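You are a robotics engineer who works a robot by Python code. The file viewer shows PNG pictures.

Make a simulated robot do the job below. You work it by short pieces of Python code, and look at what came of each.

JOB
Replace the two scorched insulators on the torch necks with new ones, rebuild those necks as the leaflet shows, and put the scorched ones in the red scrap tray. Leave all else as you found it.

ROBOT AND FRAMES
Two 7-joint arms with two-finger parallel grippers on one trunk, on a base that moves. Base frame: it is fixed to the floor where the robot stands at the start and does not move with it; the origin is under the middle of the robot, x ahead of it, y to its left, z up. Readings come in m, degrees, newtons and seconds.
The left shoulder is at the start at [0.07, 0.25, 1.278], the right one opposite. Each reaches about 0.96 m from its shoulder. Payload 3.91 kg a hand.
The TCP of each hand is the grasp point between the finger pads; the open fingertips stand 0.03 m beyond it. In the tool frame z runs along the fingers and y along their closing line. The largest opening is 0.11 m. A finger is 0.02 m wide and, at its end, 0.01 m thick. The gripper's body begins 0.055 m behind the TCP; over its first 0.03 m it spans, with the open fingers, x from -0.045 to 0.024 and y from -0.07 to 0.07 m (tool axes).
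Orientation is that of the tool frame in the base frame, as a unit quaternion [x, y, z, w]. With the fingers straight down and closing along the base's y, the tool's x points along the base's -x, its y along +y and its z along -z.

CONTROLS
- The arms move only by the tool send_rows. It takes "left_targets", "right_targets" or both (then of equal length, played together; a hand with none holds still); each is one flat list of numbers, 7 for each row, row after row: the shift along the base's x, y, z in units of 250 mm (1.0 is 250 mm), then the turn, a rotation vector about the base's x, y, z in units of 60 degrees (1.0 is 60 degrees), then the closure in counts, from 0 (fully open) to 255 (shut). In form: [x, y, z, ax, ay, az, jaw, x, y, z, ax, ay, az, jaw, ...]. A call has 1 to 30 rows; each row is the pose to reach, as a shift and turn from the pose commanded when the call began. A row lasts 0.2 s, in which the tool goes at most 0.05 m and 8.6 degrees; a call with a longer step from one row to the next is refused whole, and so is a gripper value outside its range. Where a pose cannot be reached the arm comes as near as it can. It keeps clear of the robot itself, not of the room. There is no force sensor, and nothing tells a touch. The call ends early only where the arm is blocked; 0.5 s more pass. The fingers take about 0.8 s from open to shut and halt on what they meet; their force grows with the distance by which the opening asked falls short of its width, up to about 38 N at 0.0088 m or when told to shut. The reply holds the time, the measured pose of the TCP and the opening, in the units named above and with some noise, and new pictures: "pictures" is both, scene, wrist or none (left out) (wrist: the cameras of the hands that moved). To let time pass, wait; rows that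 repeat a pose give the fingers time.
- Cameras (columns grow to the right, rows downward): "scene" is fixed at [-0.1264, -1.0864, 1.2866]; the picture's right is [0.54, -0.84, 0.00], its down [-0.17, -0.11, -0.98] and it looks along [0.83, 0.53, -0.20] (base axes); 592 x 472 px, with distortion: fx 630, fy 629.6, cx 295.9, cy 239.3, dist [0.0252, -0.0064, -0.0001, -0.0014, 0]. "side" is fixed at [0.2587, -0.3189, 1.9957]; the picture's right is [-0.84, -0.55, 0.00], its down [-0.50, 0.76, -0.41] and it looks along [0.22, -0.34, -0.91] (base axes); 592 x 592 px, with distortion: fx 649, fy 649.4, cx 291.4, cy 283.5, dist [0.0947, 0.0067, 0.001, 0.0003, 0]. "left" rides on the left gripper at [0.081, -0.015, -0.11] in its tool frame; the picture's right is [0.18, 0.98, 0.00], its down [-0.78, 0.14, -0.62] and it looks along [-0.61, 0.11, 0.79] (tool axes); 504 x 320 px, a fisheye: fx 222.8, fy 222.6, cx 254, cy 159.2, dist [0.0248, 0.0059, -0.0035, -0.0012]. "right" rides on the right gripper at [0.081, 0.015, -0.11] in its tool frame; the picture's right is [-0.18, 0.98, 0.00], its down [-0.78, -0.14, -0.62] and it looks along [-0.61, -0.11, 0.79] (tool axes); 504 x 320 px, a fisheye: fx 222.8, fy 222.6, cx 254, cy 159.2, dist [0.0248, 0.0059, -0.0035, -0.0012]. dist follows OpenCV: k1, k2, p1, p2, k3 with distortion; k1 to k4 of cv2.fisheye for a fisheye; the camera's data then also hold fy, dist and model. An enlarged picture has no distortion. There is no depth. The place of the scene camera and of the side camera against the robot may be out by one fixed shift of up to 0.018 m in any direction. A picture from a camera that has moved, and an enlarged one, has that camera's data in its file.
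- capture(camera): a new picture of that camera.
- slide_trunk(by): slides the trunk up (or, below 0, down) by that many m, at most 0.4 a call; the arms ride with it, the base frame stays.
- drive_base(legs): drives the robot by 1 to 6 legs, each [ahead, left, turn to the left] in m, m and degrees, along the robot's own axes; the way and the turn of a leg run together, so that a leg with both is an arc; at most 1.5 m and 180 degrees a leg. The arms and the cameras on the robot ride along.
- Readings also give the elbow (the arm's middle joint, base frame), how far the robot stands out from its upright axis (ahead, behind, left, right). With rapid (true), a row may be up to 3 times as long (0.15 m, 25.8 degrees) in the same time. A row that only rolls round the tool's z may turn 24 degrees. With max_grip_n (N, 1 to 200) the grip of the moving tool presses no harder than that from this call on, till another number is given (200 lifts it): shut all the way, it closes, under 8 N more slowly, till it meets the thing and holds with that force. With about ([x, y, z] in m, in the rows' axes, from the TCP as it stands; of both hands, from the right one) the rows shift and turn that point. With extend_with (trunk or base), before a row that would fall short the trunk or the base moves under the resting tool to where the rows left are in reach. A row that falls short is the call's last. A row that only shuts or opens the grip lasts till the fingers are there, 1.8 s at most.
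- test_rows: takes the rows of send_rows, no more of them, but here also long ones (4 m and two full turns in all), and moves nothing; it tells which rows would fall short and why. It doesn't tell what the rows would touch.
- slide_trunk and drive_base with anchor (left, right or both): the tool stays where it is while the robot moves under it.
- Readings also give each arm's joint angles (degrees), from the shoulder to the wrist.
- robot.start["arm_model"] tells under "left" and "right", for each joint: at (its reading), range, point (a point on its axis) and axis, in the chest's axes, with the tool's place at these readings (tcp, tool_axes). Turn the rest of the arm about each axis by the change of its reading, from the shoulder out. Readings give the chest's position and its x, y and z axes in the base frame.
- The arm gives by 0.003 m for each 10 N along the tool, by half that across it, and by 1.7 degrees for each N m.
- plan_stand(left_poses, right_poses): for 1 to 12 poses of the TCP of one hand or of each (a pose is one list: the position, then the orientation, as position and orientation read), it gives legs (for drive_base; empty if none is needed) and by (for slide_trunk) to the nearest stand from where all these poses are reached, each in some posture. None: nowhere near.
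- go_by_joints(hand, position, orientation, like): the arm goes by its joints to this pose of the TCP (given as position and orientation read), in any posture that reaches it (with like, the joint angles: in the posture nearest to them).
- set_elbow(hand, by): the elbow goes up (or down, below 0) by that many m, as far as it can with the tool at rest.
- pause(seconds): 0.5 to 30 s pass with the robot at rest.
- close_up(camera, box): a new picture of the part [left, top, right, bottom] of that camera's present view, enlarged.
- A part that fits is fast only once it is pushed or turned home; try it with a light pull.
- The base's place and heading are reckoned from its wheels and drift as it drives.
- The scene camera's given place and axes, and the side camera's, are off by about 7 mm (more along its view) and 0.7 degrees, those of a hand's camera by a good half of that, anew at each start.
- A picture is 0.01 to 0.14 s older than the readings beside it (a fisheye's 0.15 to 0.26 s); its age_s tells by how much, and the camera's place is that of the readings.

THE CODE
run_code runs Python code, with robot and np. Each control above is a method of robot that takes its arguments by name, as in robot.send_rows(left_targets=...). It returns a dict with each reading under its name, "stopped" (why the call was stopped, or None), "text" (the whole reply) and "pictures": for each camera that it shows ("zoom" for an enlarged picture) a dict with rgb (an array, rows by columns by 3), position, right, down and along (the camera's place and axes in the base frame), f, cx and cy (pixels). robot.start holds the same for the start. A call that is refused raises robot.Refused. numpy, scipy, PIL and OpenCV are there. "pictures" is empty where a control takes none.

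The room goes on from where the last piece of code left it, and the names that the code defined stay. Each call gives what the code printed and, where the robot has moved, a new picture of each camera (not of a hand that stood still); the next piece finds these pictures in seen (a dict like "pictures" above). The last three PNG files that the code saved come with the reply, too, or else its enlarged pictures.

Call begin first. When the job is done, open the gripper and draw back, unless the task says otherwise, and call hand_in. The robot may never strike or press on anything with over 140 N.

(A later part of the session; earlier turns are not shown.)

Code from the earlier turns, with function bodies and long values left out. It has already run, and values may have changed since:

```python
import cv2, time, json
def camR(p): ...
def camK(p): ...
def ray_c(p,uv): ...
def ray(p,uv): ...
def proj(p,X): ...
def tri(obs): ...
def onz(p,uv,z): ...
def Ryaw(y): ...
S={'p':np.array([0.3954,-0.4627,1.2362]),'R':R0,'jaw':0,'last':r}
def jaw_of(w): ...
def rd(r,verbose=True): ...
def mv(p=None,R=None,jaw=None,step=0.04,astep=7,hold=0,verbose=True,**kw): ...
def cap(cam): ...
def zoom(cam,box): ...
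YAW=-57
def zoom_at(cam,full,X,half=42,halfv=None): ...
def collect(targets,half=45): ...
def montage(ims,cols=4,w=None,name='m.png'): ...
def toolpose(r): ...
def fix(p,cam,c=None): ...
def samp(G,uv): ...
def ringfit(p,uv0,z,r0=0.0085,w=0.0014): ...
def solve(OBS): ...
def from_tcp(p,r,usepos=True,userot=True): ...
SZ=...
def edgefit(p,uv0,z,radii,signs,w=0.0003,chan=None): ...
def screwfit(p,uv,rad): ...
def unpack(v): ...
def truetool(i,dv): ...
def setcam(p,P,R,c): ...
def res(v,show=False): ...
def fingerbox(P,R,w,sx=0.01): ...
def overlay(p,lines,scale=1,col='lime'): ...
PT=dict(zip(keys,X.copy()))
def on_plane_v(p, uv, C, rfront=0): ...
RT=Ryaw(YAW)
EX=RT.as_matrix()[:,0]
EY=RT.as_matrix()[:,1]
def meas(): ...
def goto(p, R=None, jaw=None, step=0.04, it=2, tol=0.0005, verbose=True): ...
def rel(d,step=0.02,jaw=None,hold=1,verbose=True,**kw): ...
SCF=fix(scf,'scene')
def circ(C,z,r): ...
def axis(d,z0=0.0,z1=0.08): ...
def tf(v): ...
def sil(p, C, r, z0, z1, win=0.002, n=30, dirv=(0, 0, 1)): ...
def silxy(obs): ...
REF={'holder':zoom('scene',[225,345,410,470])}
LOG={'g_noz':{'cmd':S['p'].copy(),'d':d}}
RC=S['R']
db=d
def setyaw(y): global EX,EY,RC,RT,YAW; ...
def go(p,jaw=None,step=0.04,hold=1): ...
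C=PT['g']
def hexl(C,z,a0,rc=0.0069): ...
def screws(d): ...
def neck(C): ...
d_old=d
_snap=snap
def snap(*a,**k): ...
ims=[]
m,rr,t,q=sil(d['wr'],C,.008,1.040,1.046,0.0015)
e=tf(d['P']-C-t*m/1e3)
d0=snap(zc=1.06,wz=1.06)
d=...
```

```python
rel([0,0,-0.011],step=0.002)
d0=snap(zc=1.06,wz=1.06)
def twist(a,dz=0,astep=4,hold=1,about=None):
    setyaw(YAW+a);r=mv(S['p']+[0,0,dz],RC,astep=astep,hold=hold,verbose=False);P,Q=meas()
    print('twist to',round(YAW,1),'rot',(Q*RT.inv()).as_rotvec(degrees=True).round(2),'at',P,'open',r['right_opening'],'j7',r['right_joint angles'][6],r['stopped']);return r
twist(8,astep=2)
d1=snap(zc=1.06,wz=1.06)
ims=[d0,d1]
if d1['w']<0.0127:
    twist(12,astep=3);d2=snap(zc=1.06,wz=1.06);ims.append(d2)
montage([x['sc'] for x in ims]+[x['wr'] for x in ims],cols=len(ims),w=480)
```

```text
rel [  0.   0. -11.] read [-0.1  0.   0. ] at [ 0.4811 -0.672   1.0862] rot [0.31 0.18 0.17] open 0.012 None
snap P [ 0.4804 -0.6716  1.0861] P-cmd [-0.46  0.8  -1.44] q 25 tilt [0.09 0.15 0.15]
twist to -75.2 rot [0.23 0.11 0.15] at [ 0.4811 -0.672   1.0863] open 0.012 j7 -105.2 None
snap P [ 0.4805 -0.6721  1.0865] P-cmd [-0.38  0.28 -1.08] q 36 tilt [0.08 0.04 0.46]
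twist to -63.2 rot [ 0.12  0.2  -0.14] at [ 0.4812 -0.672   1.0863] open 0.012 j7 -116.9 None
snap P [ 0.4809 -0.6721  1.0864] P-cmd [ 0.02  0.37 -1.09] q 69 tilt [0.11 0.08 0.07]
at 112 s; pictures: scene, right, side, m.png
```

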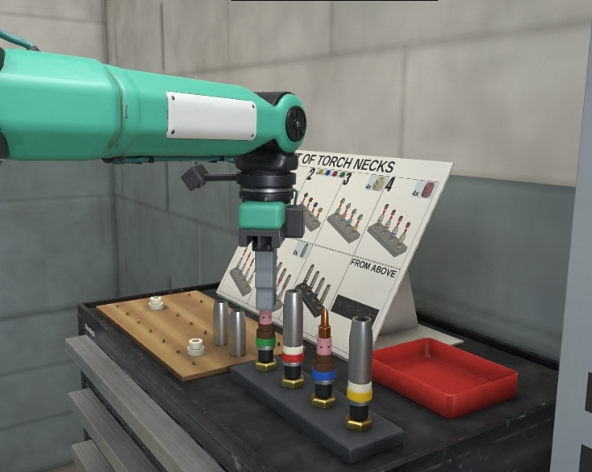

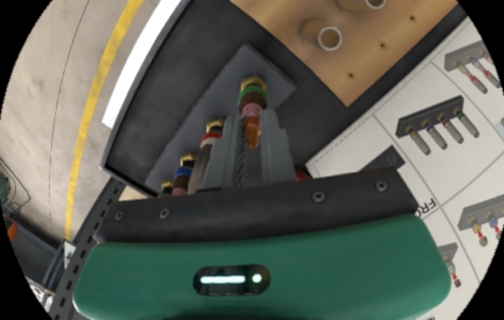

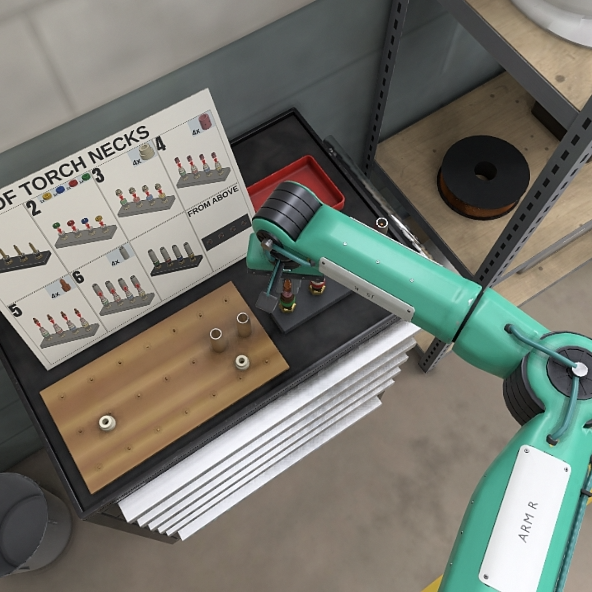

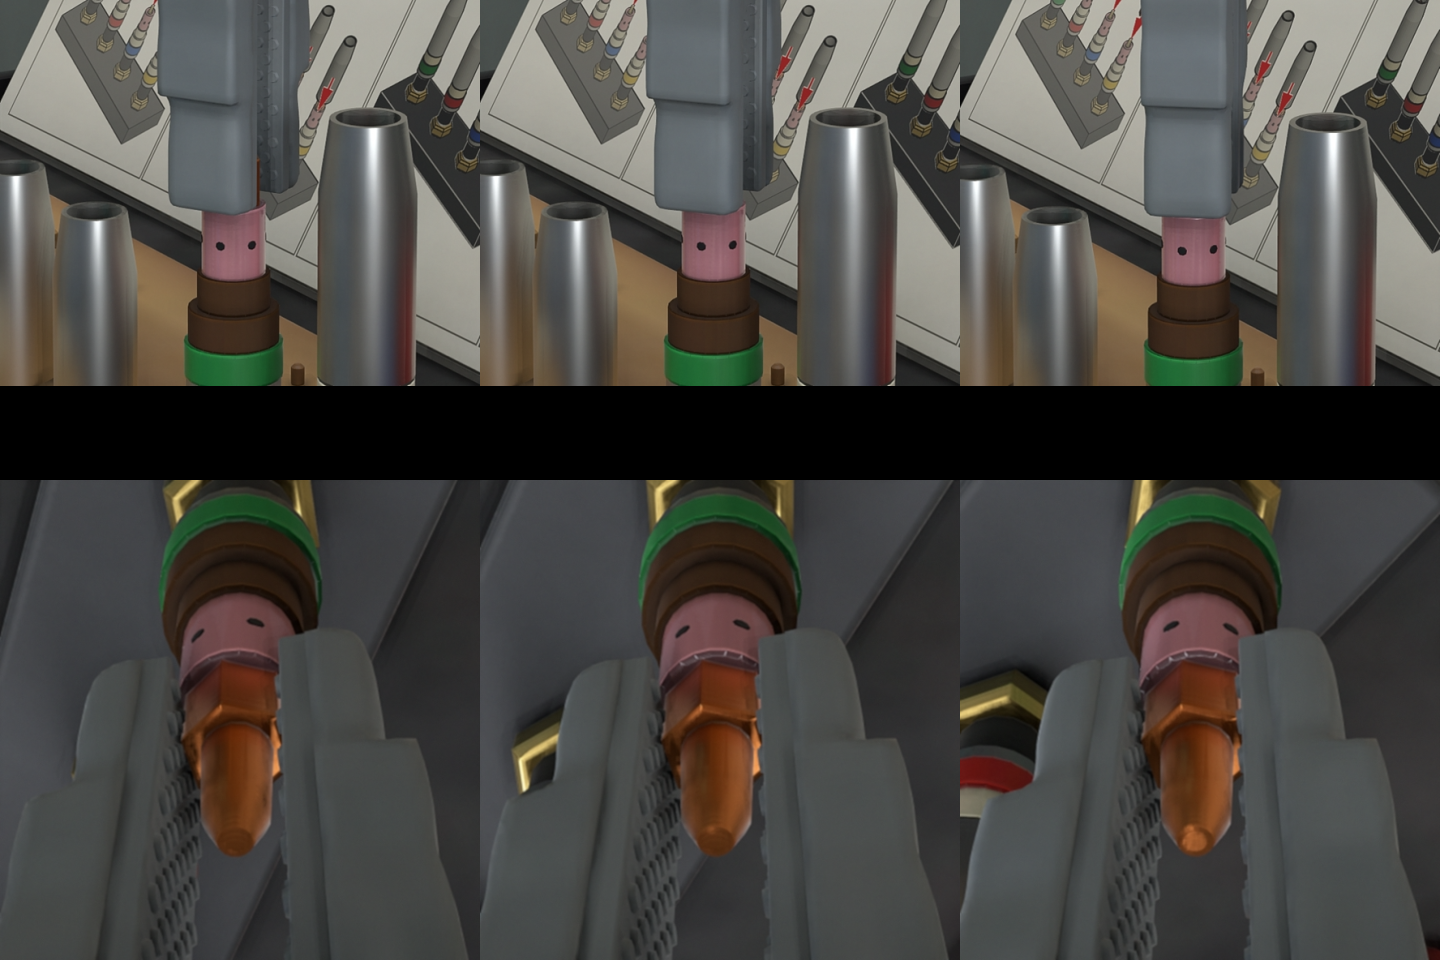

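```python
rel([0,0,0.003],step=0.0015)
d=snap(zc=1.06,wz=1.06);ims=[d];z0=d2['P'][2]
for k in range(3):
    if d['P'][2]>z0+0.002:break
    twist(14,astep=3);d=snap(zc=1.06,wz=1.06);ims.append(d)
montage([x['sc'] for x in ims]+[x['wr'] for x in ims],cols=len(ims),w=400)
```

```text
rel [0. 0. 3.] read [ 0.  -0.1  0. ] at [ 0.4813 -0.6721  1.0863] rot [0.44 0.27 0.02] open 0.012 None
snap P [ 0.4808 -0.6721  1.0865] P-cmd [-0.14  0.28 -3.99] q 67 tilt [0.33 0.27 0.09]
twist to -49.2 rot [ 0.1   0.21 -0.09] at [ 0.4811 -0.672   1.0865] open 0.012 j7 -130.6 None
snap P [ 0.4806 -0.6724  1.0866] P-cmd [-0.26  0.06 -3.91] q 155 tilt [0.1  0.22 0.01]
twist to -35.2 rot [ 0.29  0.15 -0.08] at [ 0.4811 -0.672   1.0866] open 0.012 j7 -144.7 None
snap P [ 0.4807 -0.6723  1.0867] P-cmd [-0.18  0.14 -3.83] q 61 tilt [0.19 0.11 0.04]
twist to -21.2 rot [ 0.15  0.2  -0.23] at [ 0.4812 -0.6718  1.0866] open 0.012 j7 -158.5 None
snap P [ 0.4831 -0.6753  1.0829] P-cmd [ 2.18 -2.91 -7.62] q 39 tilt [ 0.04  0.19 -0.02]
at 119 s; pictures: scene, right, side, m.png
```

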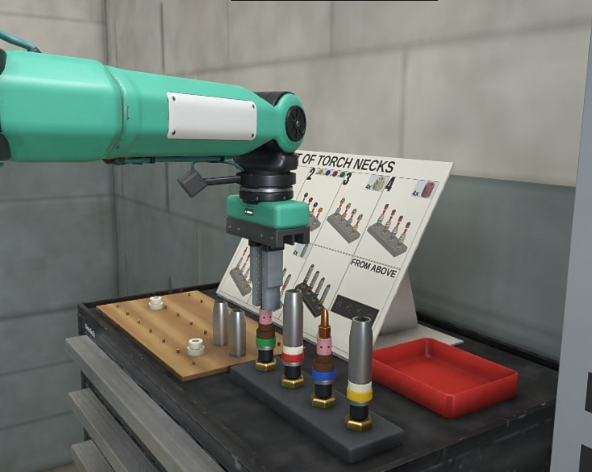

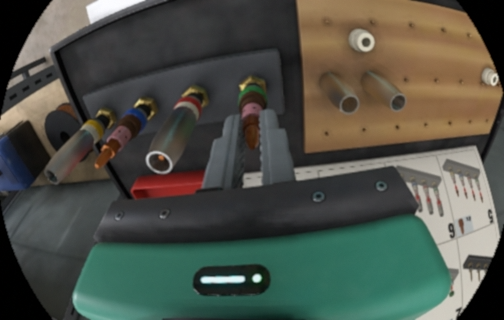

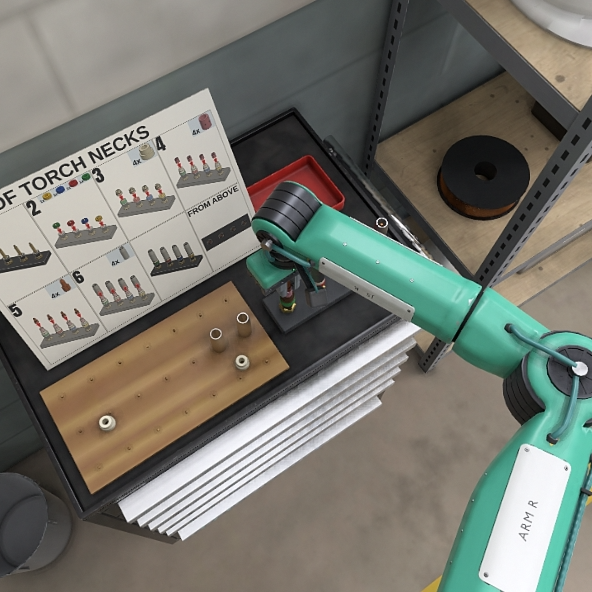

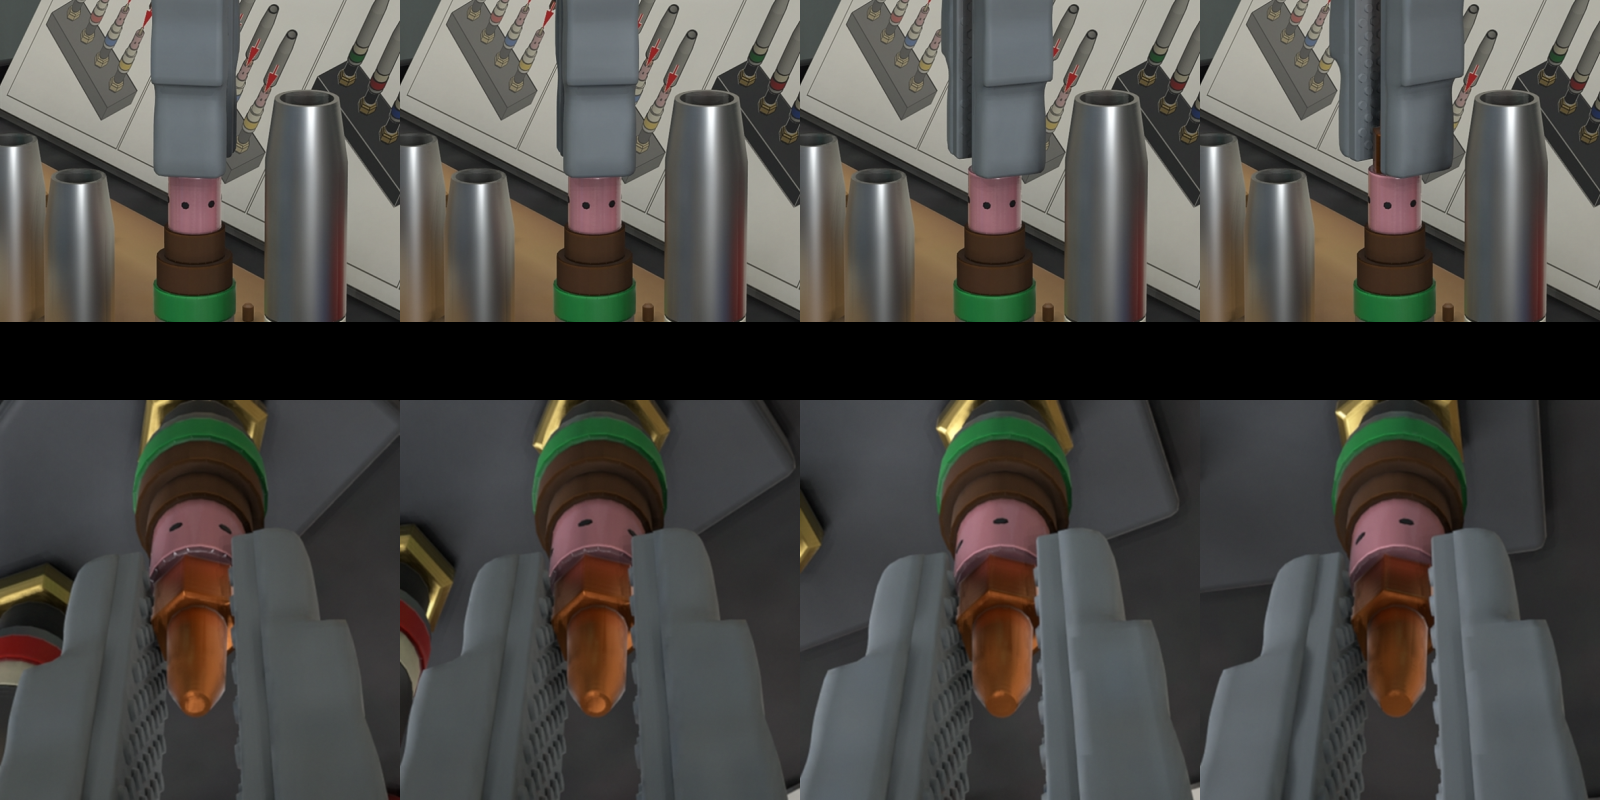

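```python
TURN={'g':62.0}
rel([0,0,-0.0035],step=0.002)
rel([0,0,0],jaw=jaw_of(0.030),hold=2)
twist(-120,astep=8)
S['last']=robot.pause(seconds=0.5)
u=proj(SCF,[*C[:2],1.07])[0];tz=fix(zoom('scene',[u[0]-49,u[1]-39,u[0]+49,u[1]+40]),'scene')
def rect(p,C,z0,z1,hw=0.014,res=0.00005,rf=0):
    o=p['position'];nv=np.r_[C[0]-o[0],C[1]-o[1],0];nv/=np.linalg.norm(nv);t=np.array([nv[1],-nv[0],0])
    a=np.arange(-hw,hw,res);z=np.arange(z1,z0,-res);pts=np.array([C[0],C[1],0])-rf*nv+a[None,:,None]*t+z[:,None,None]*np.array([0,0,1.])
    uv=proj(p,pts.reshape(-1,3)).reshape(len(z),len(a),2).astype(np.float32)
    return cv2.remap(p['rgb'],uv[...,0],uv[...,1],cv2.INTER_CUBIC)
print(len(LOG),[k for k in globals() if k.startswith('d') and len(k)<6])
import os,glob;print(sorted(glob.glob('*'))[:5],sorted(glob.glob('*'))[-12:])
montage([rect(tz,C,1.045,1.092),rect(db['sc'],PT['b'],1.045,1.092)],cols=2)
```

```text
rel [ 0.   0.  -3.5] read [0. 0. 0.] at [ 0.4812 -0.6718  1.0866] rot [-0.09  0.13 -0.12] open 0.012 None
rel [0. 0. 0.] read [0.4 0.1 0. ] at [ 0.4816 -0.6717  1.0866] rot [0.04 0.23 0.33] open 0.0301 None
twist to -141.2 rot [-0.25  0.03  0.1 ] at [ 0.4816 -0.6719  1.0863] open 0.0301 j7 -38.8 None
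3 ['d', 'dr', 'd0', 'd1', 'd2', 'db', 'd_old']
['m.png', 'm2.png', 'now.json', 'pics', 'printed.txt'] ['m.png', 'm2.png', 'now.json', 'pics', 'printed.txt']
at 124 s; pictures: scene, right, side, m.png
```

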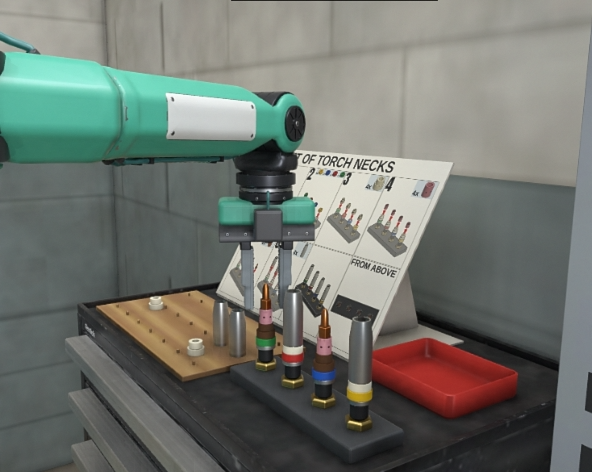

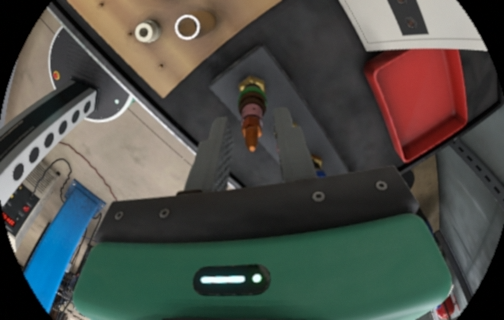

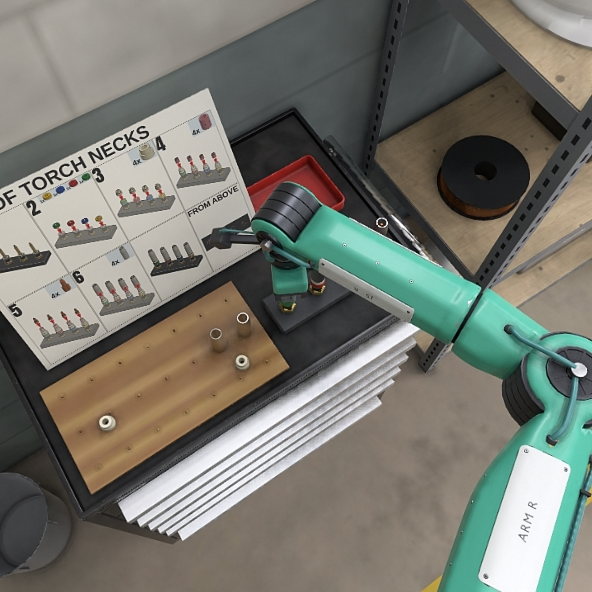

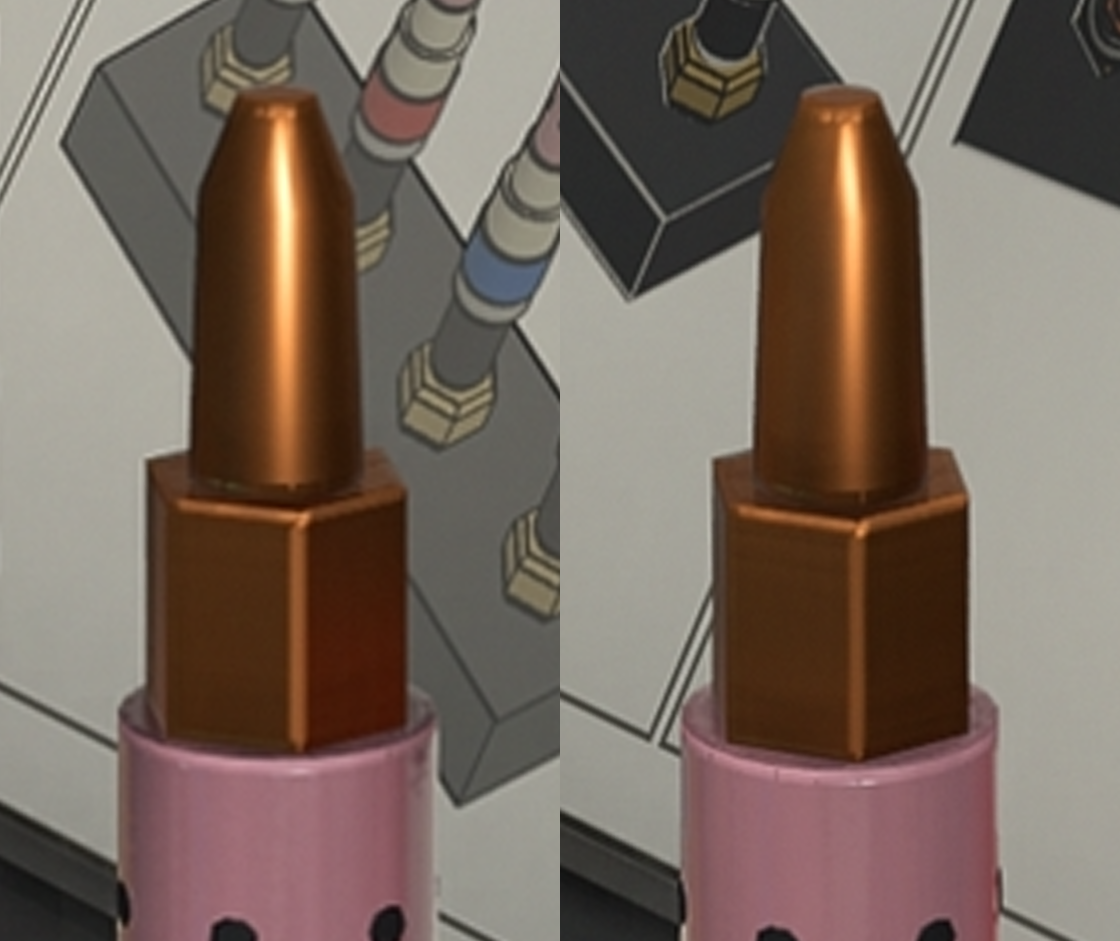

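```python
twist(4.4)
rel([0,0,0],jaw=255,hold=3)
rel([0,0,0.0025],step=0.001)
zr=S['last']['right_position'][2]
for k in range(8):
    r=twist(15,astep=5);TURN['g']+=15
    if r['right_position'][2]>zr+0.0015 or r['right_opening']>0.0127:break
d=snap(zc=1.06,wz=1.06)
montage([d['sc'],d['wr']],cols=2)
```

```text
twist to -136.8 rot [-0.04  0.11 -0.02] at [ 0.4811 -0.6715  1.0864] open 0.0301 j7 -43.3 None
rel [0. 0. 0.] read [-1.3  0.8  0.4] at [ 0.4798 -0.6707  1.0868] rot [0.13 0.3  0.13] open 0.0127 None
rel [0.  0.  2.5] read [0. 0. 0.] at [ 0.4798 -0.6707  1.0868] rot [0.13 0.3  0.13] open 0.0127 None
twist to -121.8 rot [ 0.1   0.06 -0.15] at [ 0.4796 -0.6706  1.0869] open 0.0127 j7 -58.0 None
twist to -106.8 rot [0.02 0.16 0.13] at [ 0.4796 -0.6706  1.0869] open 0.0127 j7 -73.2 None
twist to -91.8 rot [ 0.08 -0.08  0.02] at [ 0.4795 -0.6707  1.087 ] open 0.0127 j7 -88.2 None
twist to -76.8 rot [-0.02  0.16  0.2 ] at [ 0.4795 -0.6706  1.087 ] open 0.0127 j7 -103.3 None
twist to -61.8 rot [0.22 0.14 0.21] at [ 0.4794 -0.6707  1.0871] open 0.0127 j7 -118.3 None
twist to -46.8 rot [0.26 0.01 0.28] at [ 0.4793 -0.6708  1.0872] open 0.0127 j7 -133.5 None
twist to -31.8 rot [0.25 0.05 0.22] at [ 0.4793 -0.6709  1.0872] open 0.0127 j7 -148.5 None
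twist to -16.8 rot [0.29 0.42 0.25] at [ 0.4794 -0.671   1.0873] open 0.0127 j7 -163.5 None
snap P [ 0.4808 -0.6722  1.0869] P-cmd [-0.13  0.26 -2.64] q 23 tilt [0.29 0.35 0.3 ]
at 136 s; pictures: scene, right, side, m.png
```

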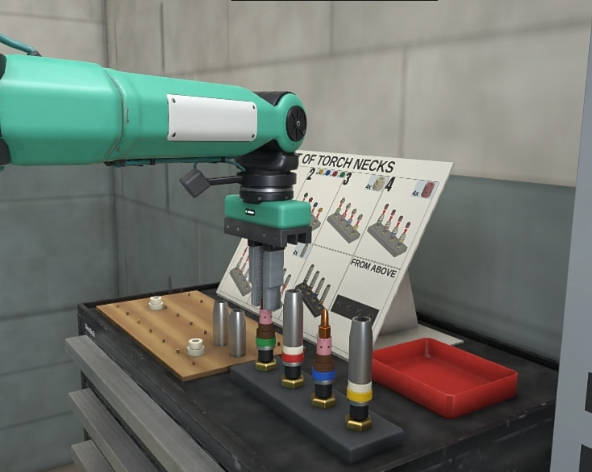

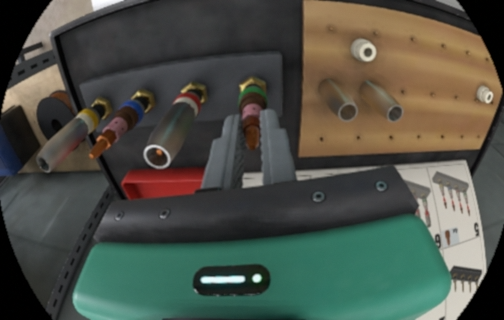

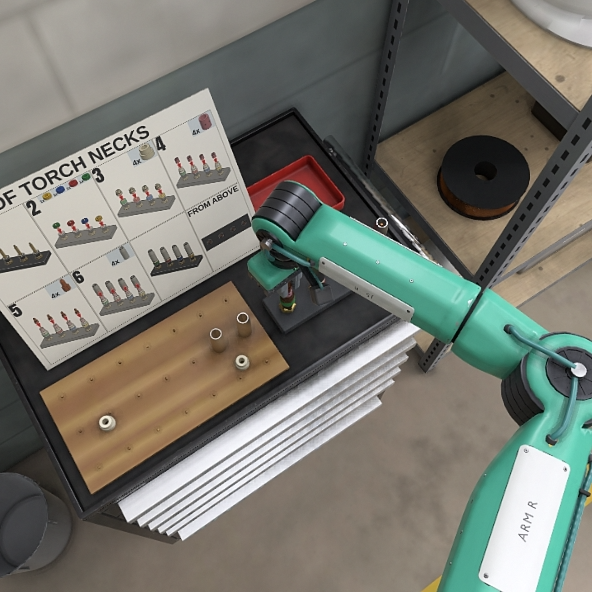

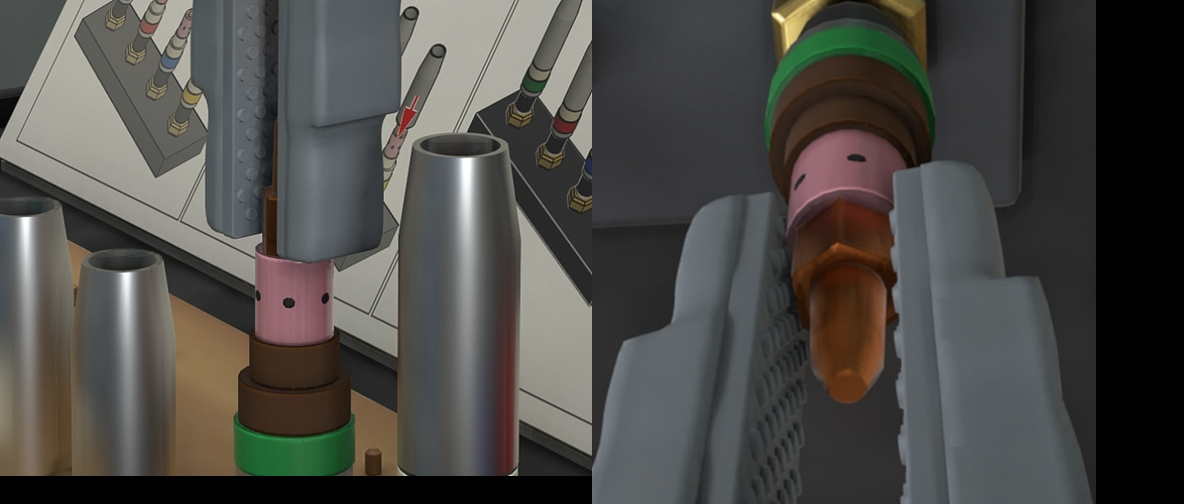

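```python
rel([0,0,-0.002],step=0.002)
rel([0,0,0],jaw=jaw_of(0.026),hold=2)
twist(-120,astep=8)
S['last']=robot.pause(seconds=0.5)
tz2=fix(zoom('scene',[u[0]-49,u[1]-39,u[0]+49,u[1]+40]),'scene')
montage([rect(tz,C,1.045,1.092),rect(tz2,C,1.045,1.092)],cols=2)
```

```text
rel [ 0.  0. -2.] read [0. 0. 0.] at [ 0.4794 -0.671   1.0873] rot [0.29 0.42 0.25] open 0.0127 None
rel [0. 0. 0.] read [ 2.9 -0.2 -0.1] at [ 0.4823 -0.6712  1.0872] rot [ 0.18 -0.37  0.12] open 0.0258 None
twist to -136.8 rot [-0.36 -0.02 -0.02] at [ 0.4819 -0.6707  1.0872] open 0.0258 j7 -42.9 None
at 141 s; pictures: scene, right, side, m.png
```

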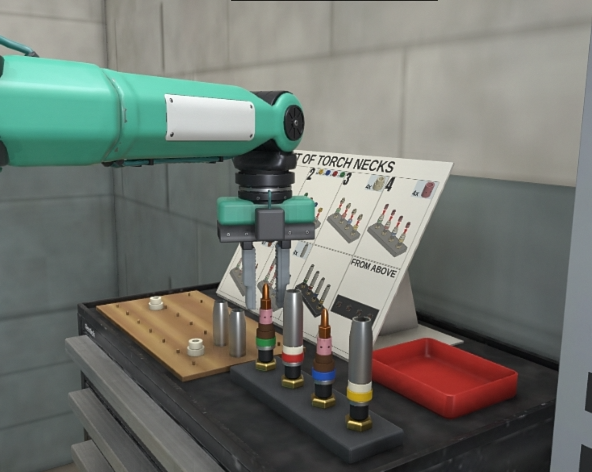

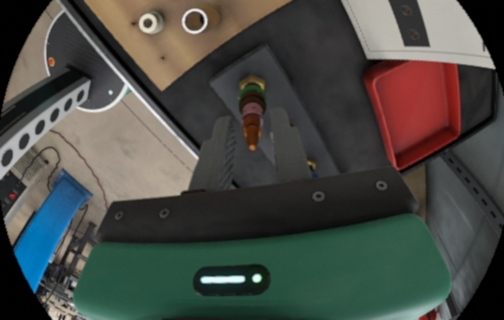

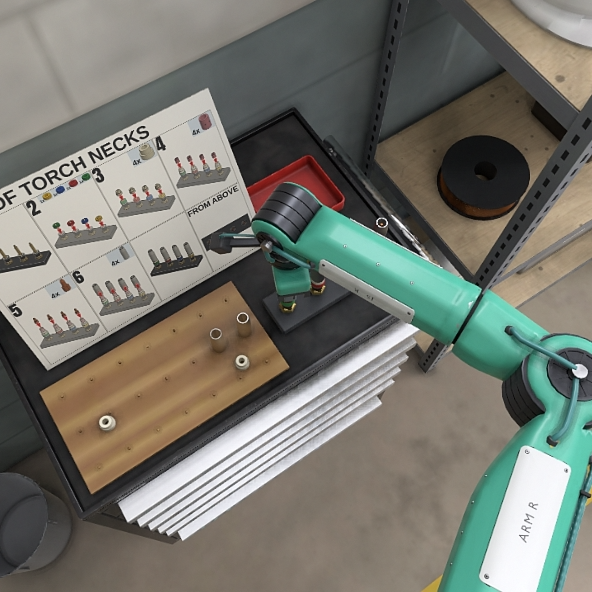

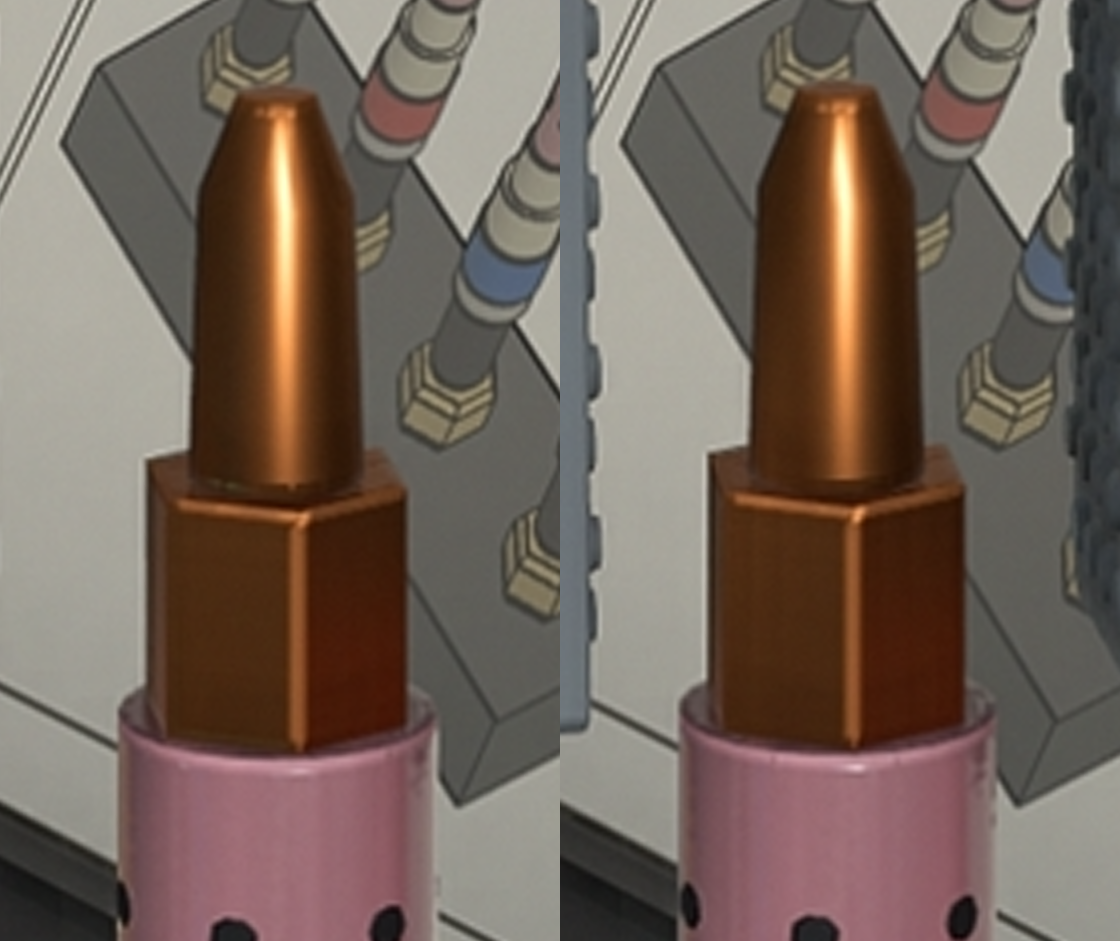

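```python
def shift(A,B,rows,cols):
    a=A[rows[0]:rows[1],cols[0]:cols[1]].astype(np.float32);b=B[rows[0]-30:rows[1]+30,cols[0]-20:cols[1]+20].astype(np.float32)
    m=cv2.matchTemplate(b,a,cv2.TM_CCOEFF_NORMED);y,x=np.unravel_index(m.argmax(),m.shape);return (x-20)*.05,-(y-30)*.05,round(float(m.max()),3)
A_=rect(tz,C,1.045,1.092);B_=rect(tz2,C,1.045,1.092)
print('top',shift(A_,B_,(80,150),(240,320)),'hex top',shift(A_,B_,(470,560),(200,380)),'diff',shift(A_,B_,(762,800),(200,360)),'bg',shift(A_,B_,(300,450),(400,520)))
O_=rect(d_old['sc'],C,1.045,1.092)
print('initial->now hex bottom',shift(O_,B_,(700,756),(200,380)),'diff',shift(O_,B_,(762,800),(200,360)))
twist(0)
a=zoom('side',[25,265,105,345]);b=zoom('scene',[250,170,330,234])
montage([O_,A_,B_],cols=3,name='m2.png');montage([a,b],cols=2)
```

```text
top (np.float64(0.05), np.float64(0.2), 0.982) hex top (np.float64(-0.2), np.float64(0.25), 0.96) diff (np.float64(-0.05), np.float64(0.2), 0.963) bg (np.float64(0.0), np.float64(0.0), 0.842)
initial->now hex bottom (np.float64(0.6000000000000001), np.float64(0.4), 0.953) diff (np.float64(0.0), np.float64(0.35000000000000003), 0.961)
twist to -136.8 rot [-0.32 -0.13  0.13] at [ 0.482  -0.6707  1.0871] open 0.0258 j7 -43.2 None
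at 142 s; pictures: scene, side, m2.png, m.png
```

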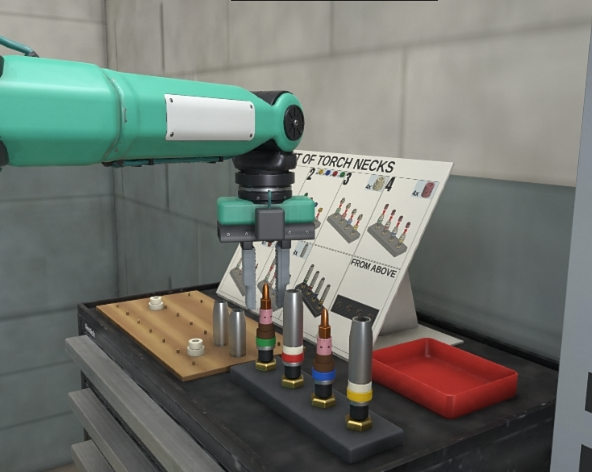

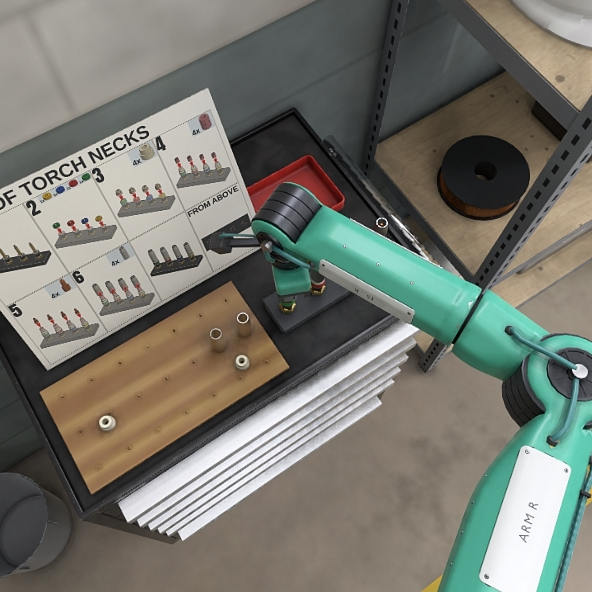

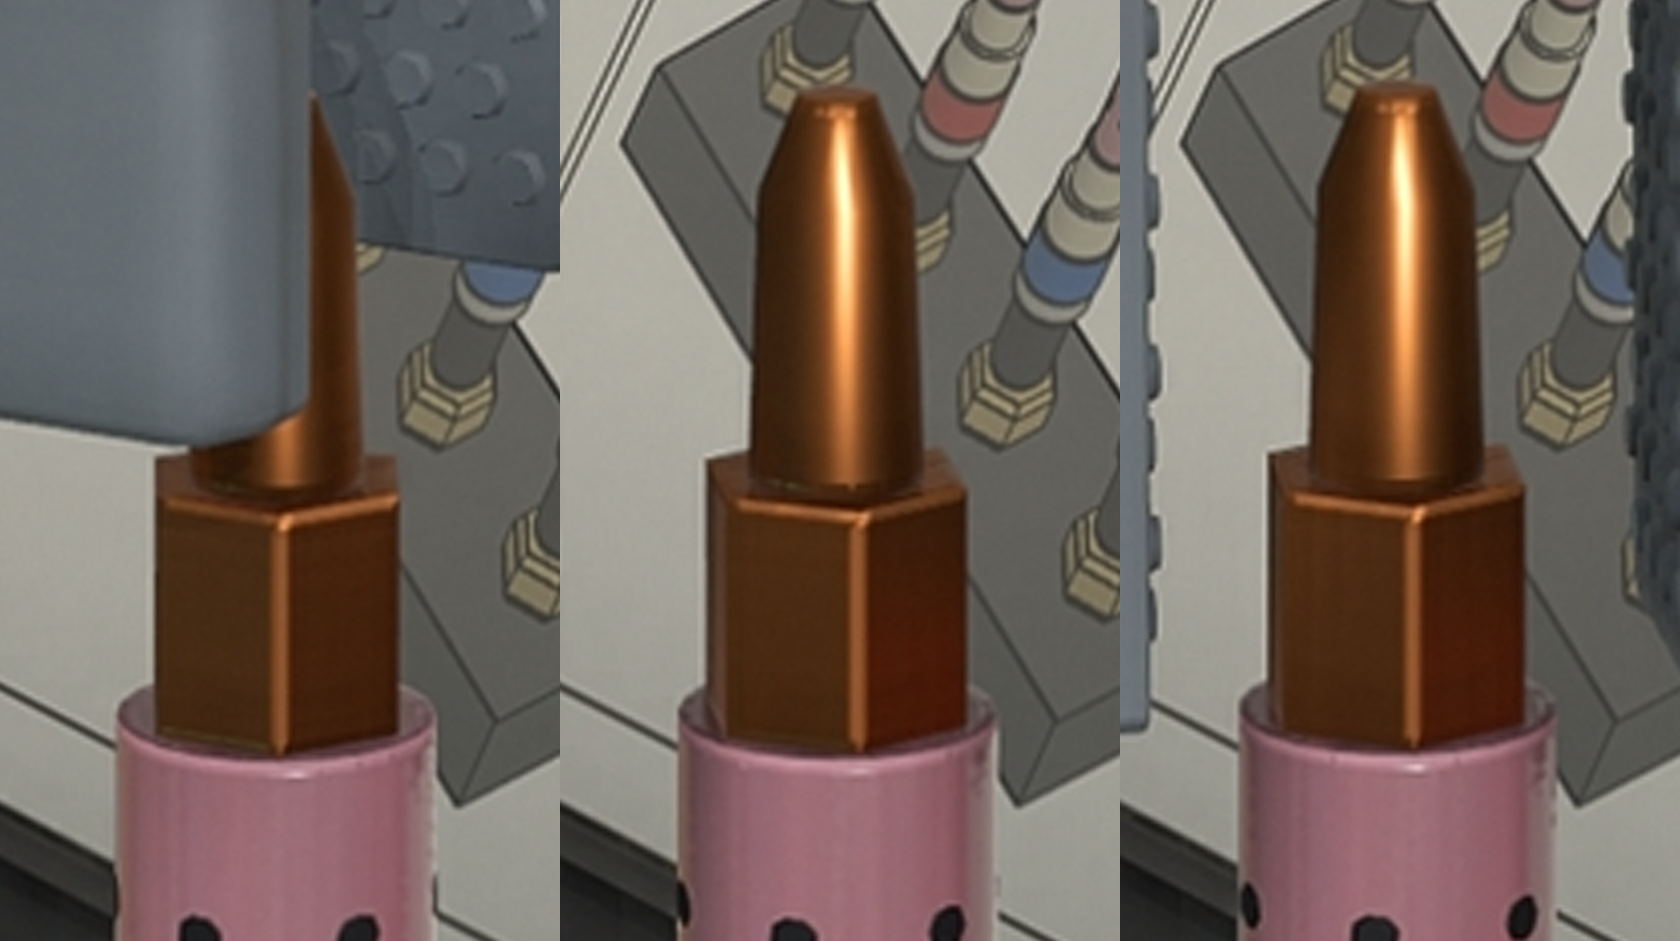

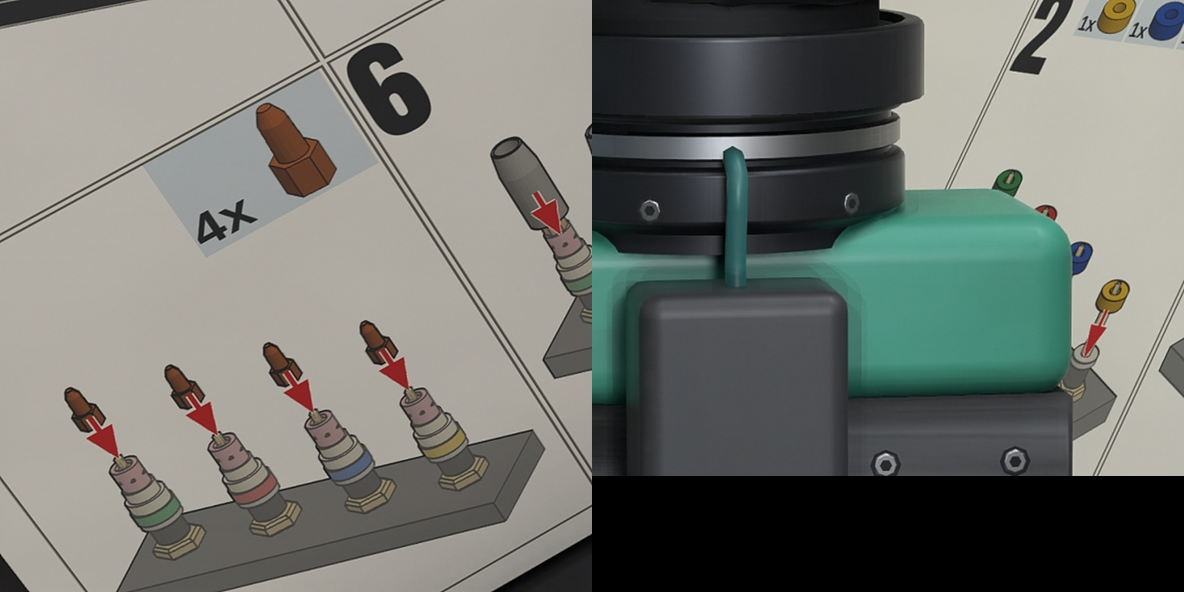

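```python
now=fix(zoom('scene',[235,270,335,350]),'scene');old=fix(SZ['gr'],'scene')
h2=zoom('scene',[225,345,410,470])
def pshift(A,B,box):
    x0,y0,x1,y1=box;a=A['rgb'][y0:y1,x0:x1].astype(np.float32);b=B['rgb'][y0-5:y1+5,x0-5:x1+5].astype(np.float32)
    a=cv2.resize(a,None,fx=5,fy=5,interpolation=cv2.INTER_CUBIC);b=cv2.resize(b,None,fx=5,fy=5,interpolation=cv2.INTER_CUBIC)
    m=cv2.matchTemplate(b,a,cv2.TM_CCOEFF_NORMED);y,x=np.unravel_index(m.argmax(),m.shape);return (x-25)/5,(y-25)/5,round(float(m.max()),3)
print('red rim',pshift(old,now,(305,112,385,140)),'ring/collar',pshift(old,now,(118,440,245,470)),'ring/ins',pshift(old,now,(118,392,245,425)))
for bx in [(100,30,175,85),(190,80,265,135),(280,140,360,195),(400,215,480,270)]: print(pshift(REF['holder'],h2,bx))
montage([rect(d_old['sc'],C,1.017,1.06),rect(tz,C,1.017,1.06),rect(tz2,C,1.017,1.06)],cols=3)
montage([REF['holder'],h2],name='m2.png')
```

```text
red rim (np.float64(0.0), np.float64(0.0), 0.985) ring/collar (np.float64(0.0), np.float64(0.0), 0.981) ring/ins (np.float64(0.4), np.float64(-0.4), 0.987)
(np.float64(0.0), np.float64(-0.2), 0.99)
(np.float64(0.0), np.float64(0.0), 0.999)
(np.float64(0.0), np.float64(0.0), 0.999)
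(np.float64(0.0), np.float64(0.0), 1.0)
at 142 s; pictures: m.png, m2.png
```

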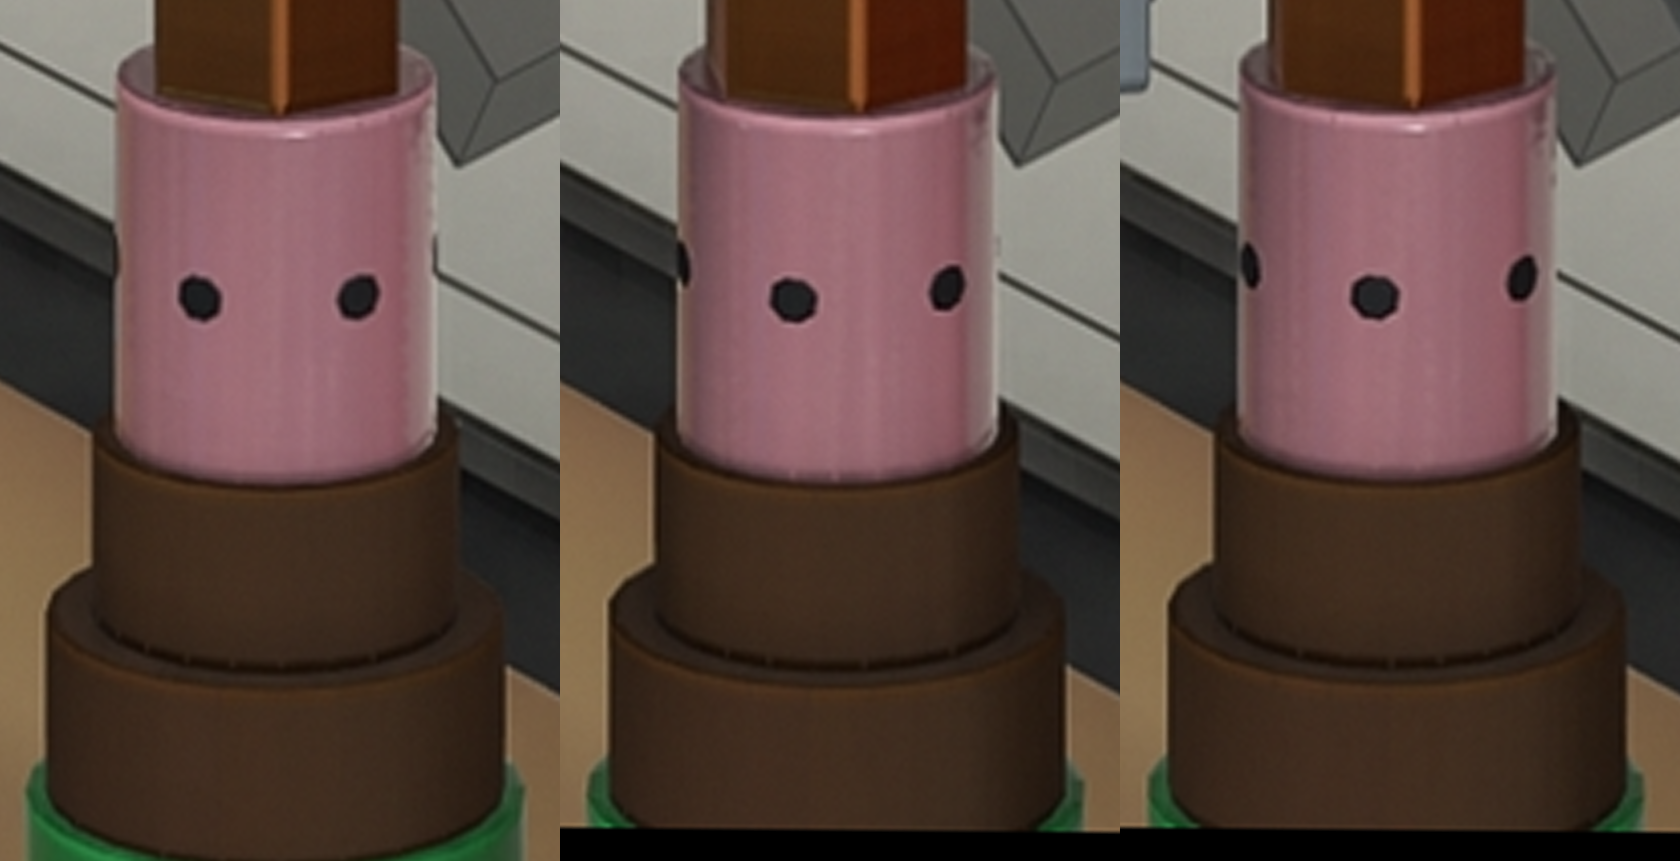

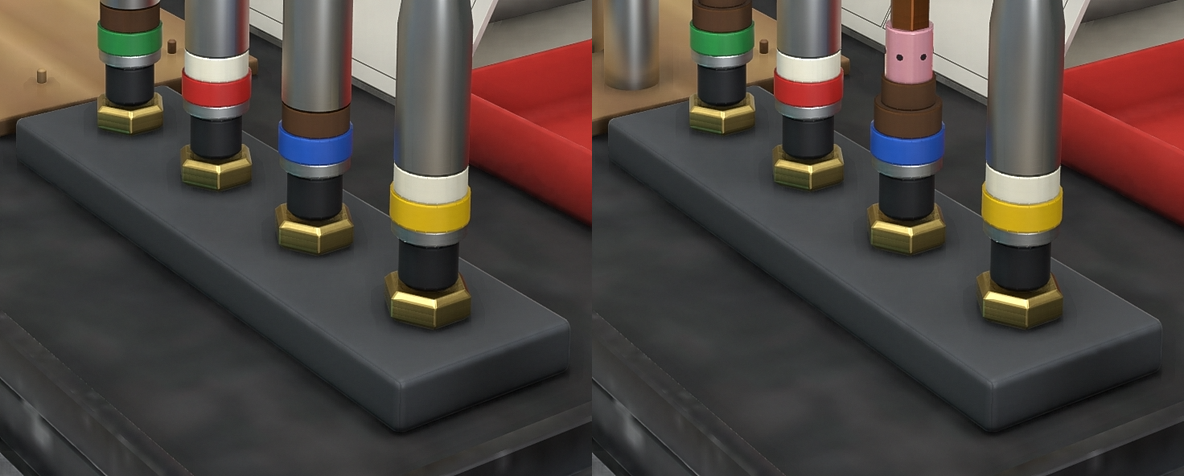

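```python
twist(-180,astep=8)
print(S['last']['right_joint angles'])
S['last']=robot.pause(seconds=0.5);wz=zoom('right',[212,70,296,154])
rel([0,0,0],jaw=255,hold=3)
rel([0,0,0.0012],step=0.001)
zr=S['last']['right_position'][2]
for k in range(10):
    r=twist(30,dz=0.0001,astep=6);TURN['g']+=30
    if r['right_position'][2]>zr+0.003 or r['right_opening']>0.0132:break
d=snap(zc=1.06,wz=1.06)
montage([wz,d['sc'],d['wr']],cols=3,w=480)
```

```text
twist to -316.8 rot [0.28 0.23 0.13] at [ 0.4818 -0.6712  1.0876] open 0.0258 j7 136.4 None
[66.6, 87.3, -67.3, 87.4, -90.9, 89.3, 136.4]
rel [0. 0. 0.] read [ 0.5 -0.1 -0.4] at [ 0.4816 -0.671   1.0855] rot [0.34 0.38 0.49] open 0.012 None
rel [0.  0.  1.2] read [0. 0. 0.] at [ 0.4816 -0.671   1.0855] rot [0.38 0.28 0.49] open 0.012 None
twist to -286.8 rot [0.05 0.32 0.38] at [ 0.4813 -0.6709  1.0856] open 0.0119 j7 106.5 None
twist to -256.8 rot [0.3 0.2 0.2] at [ 0.4811 -0.671   1.0857] open 0.0119 j7 76.5 None
twist to -226.8 rot [-0.07  0.41  0.13] at [ 0.481  -0.6709  1.0858] open 0.0119 j7 46.8 None
twist to -196.8 rot [-0.05  0.47  0.12] at [ 0.4809 -0.6711  1.0859] open 0.0119 j7 16.7 None
twist to -166.8 rot [-0.15  0.33  0.24] at [ 0.4809 -0.6712  1.086 ] open 0.0119 j7 -13.3 None
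twist to -136.8 rot [0.02 0.26 0.23] at [ 0.481  -0.6713  1.0861] open 0.0119 j7 -43.4 None
twist to -106.8 rot [-0.07  0.09  0.45] at [ 0.4805 -0.671   1.0871] open 0.0119 j7 -73.6 None
twist to -76.8 rot [0.23 0.11 0.2 ] at [ 0.4807 -0.671   1.0872] open 0.0119 j7 -103.5 None
twist to -46.8 rot [0.15 0.06 0.13] at [ 0.4808 -0.6709  1.0872] open 0.0119 j7 -133.4 None
twist to -16.8 rot [0.24 0.08 0.25] at [ 0.4809 -0.6709  1.0873] open 0.0119 j7 -163.6 None
snap P [ 0.4815 -0.6725  1.0877] P-cmd [ 0.64 -0.04 -2.02] q 19 tilt [0.21 0.01 0.5 ]
at 164 s; pictures: scene, right, side, m.png
```

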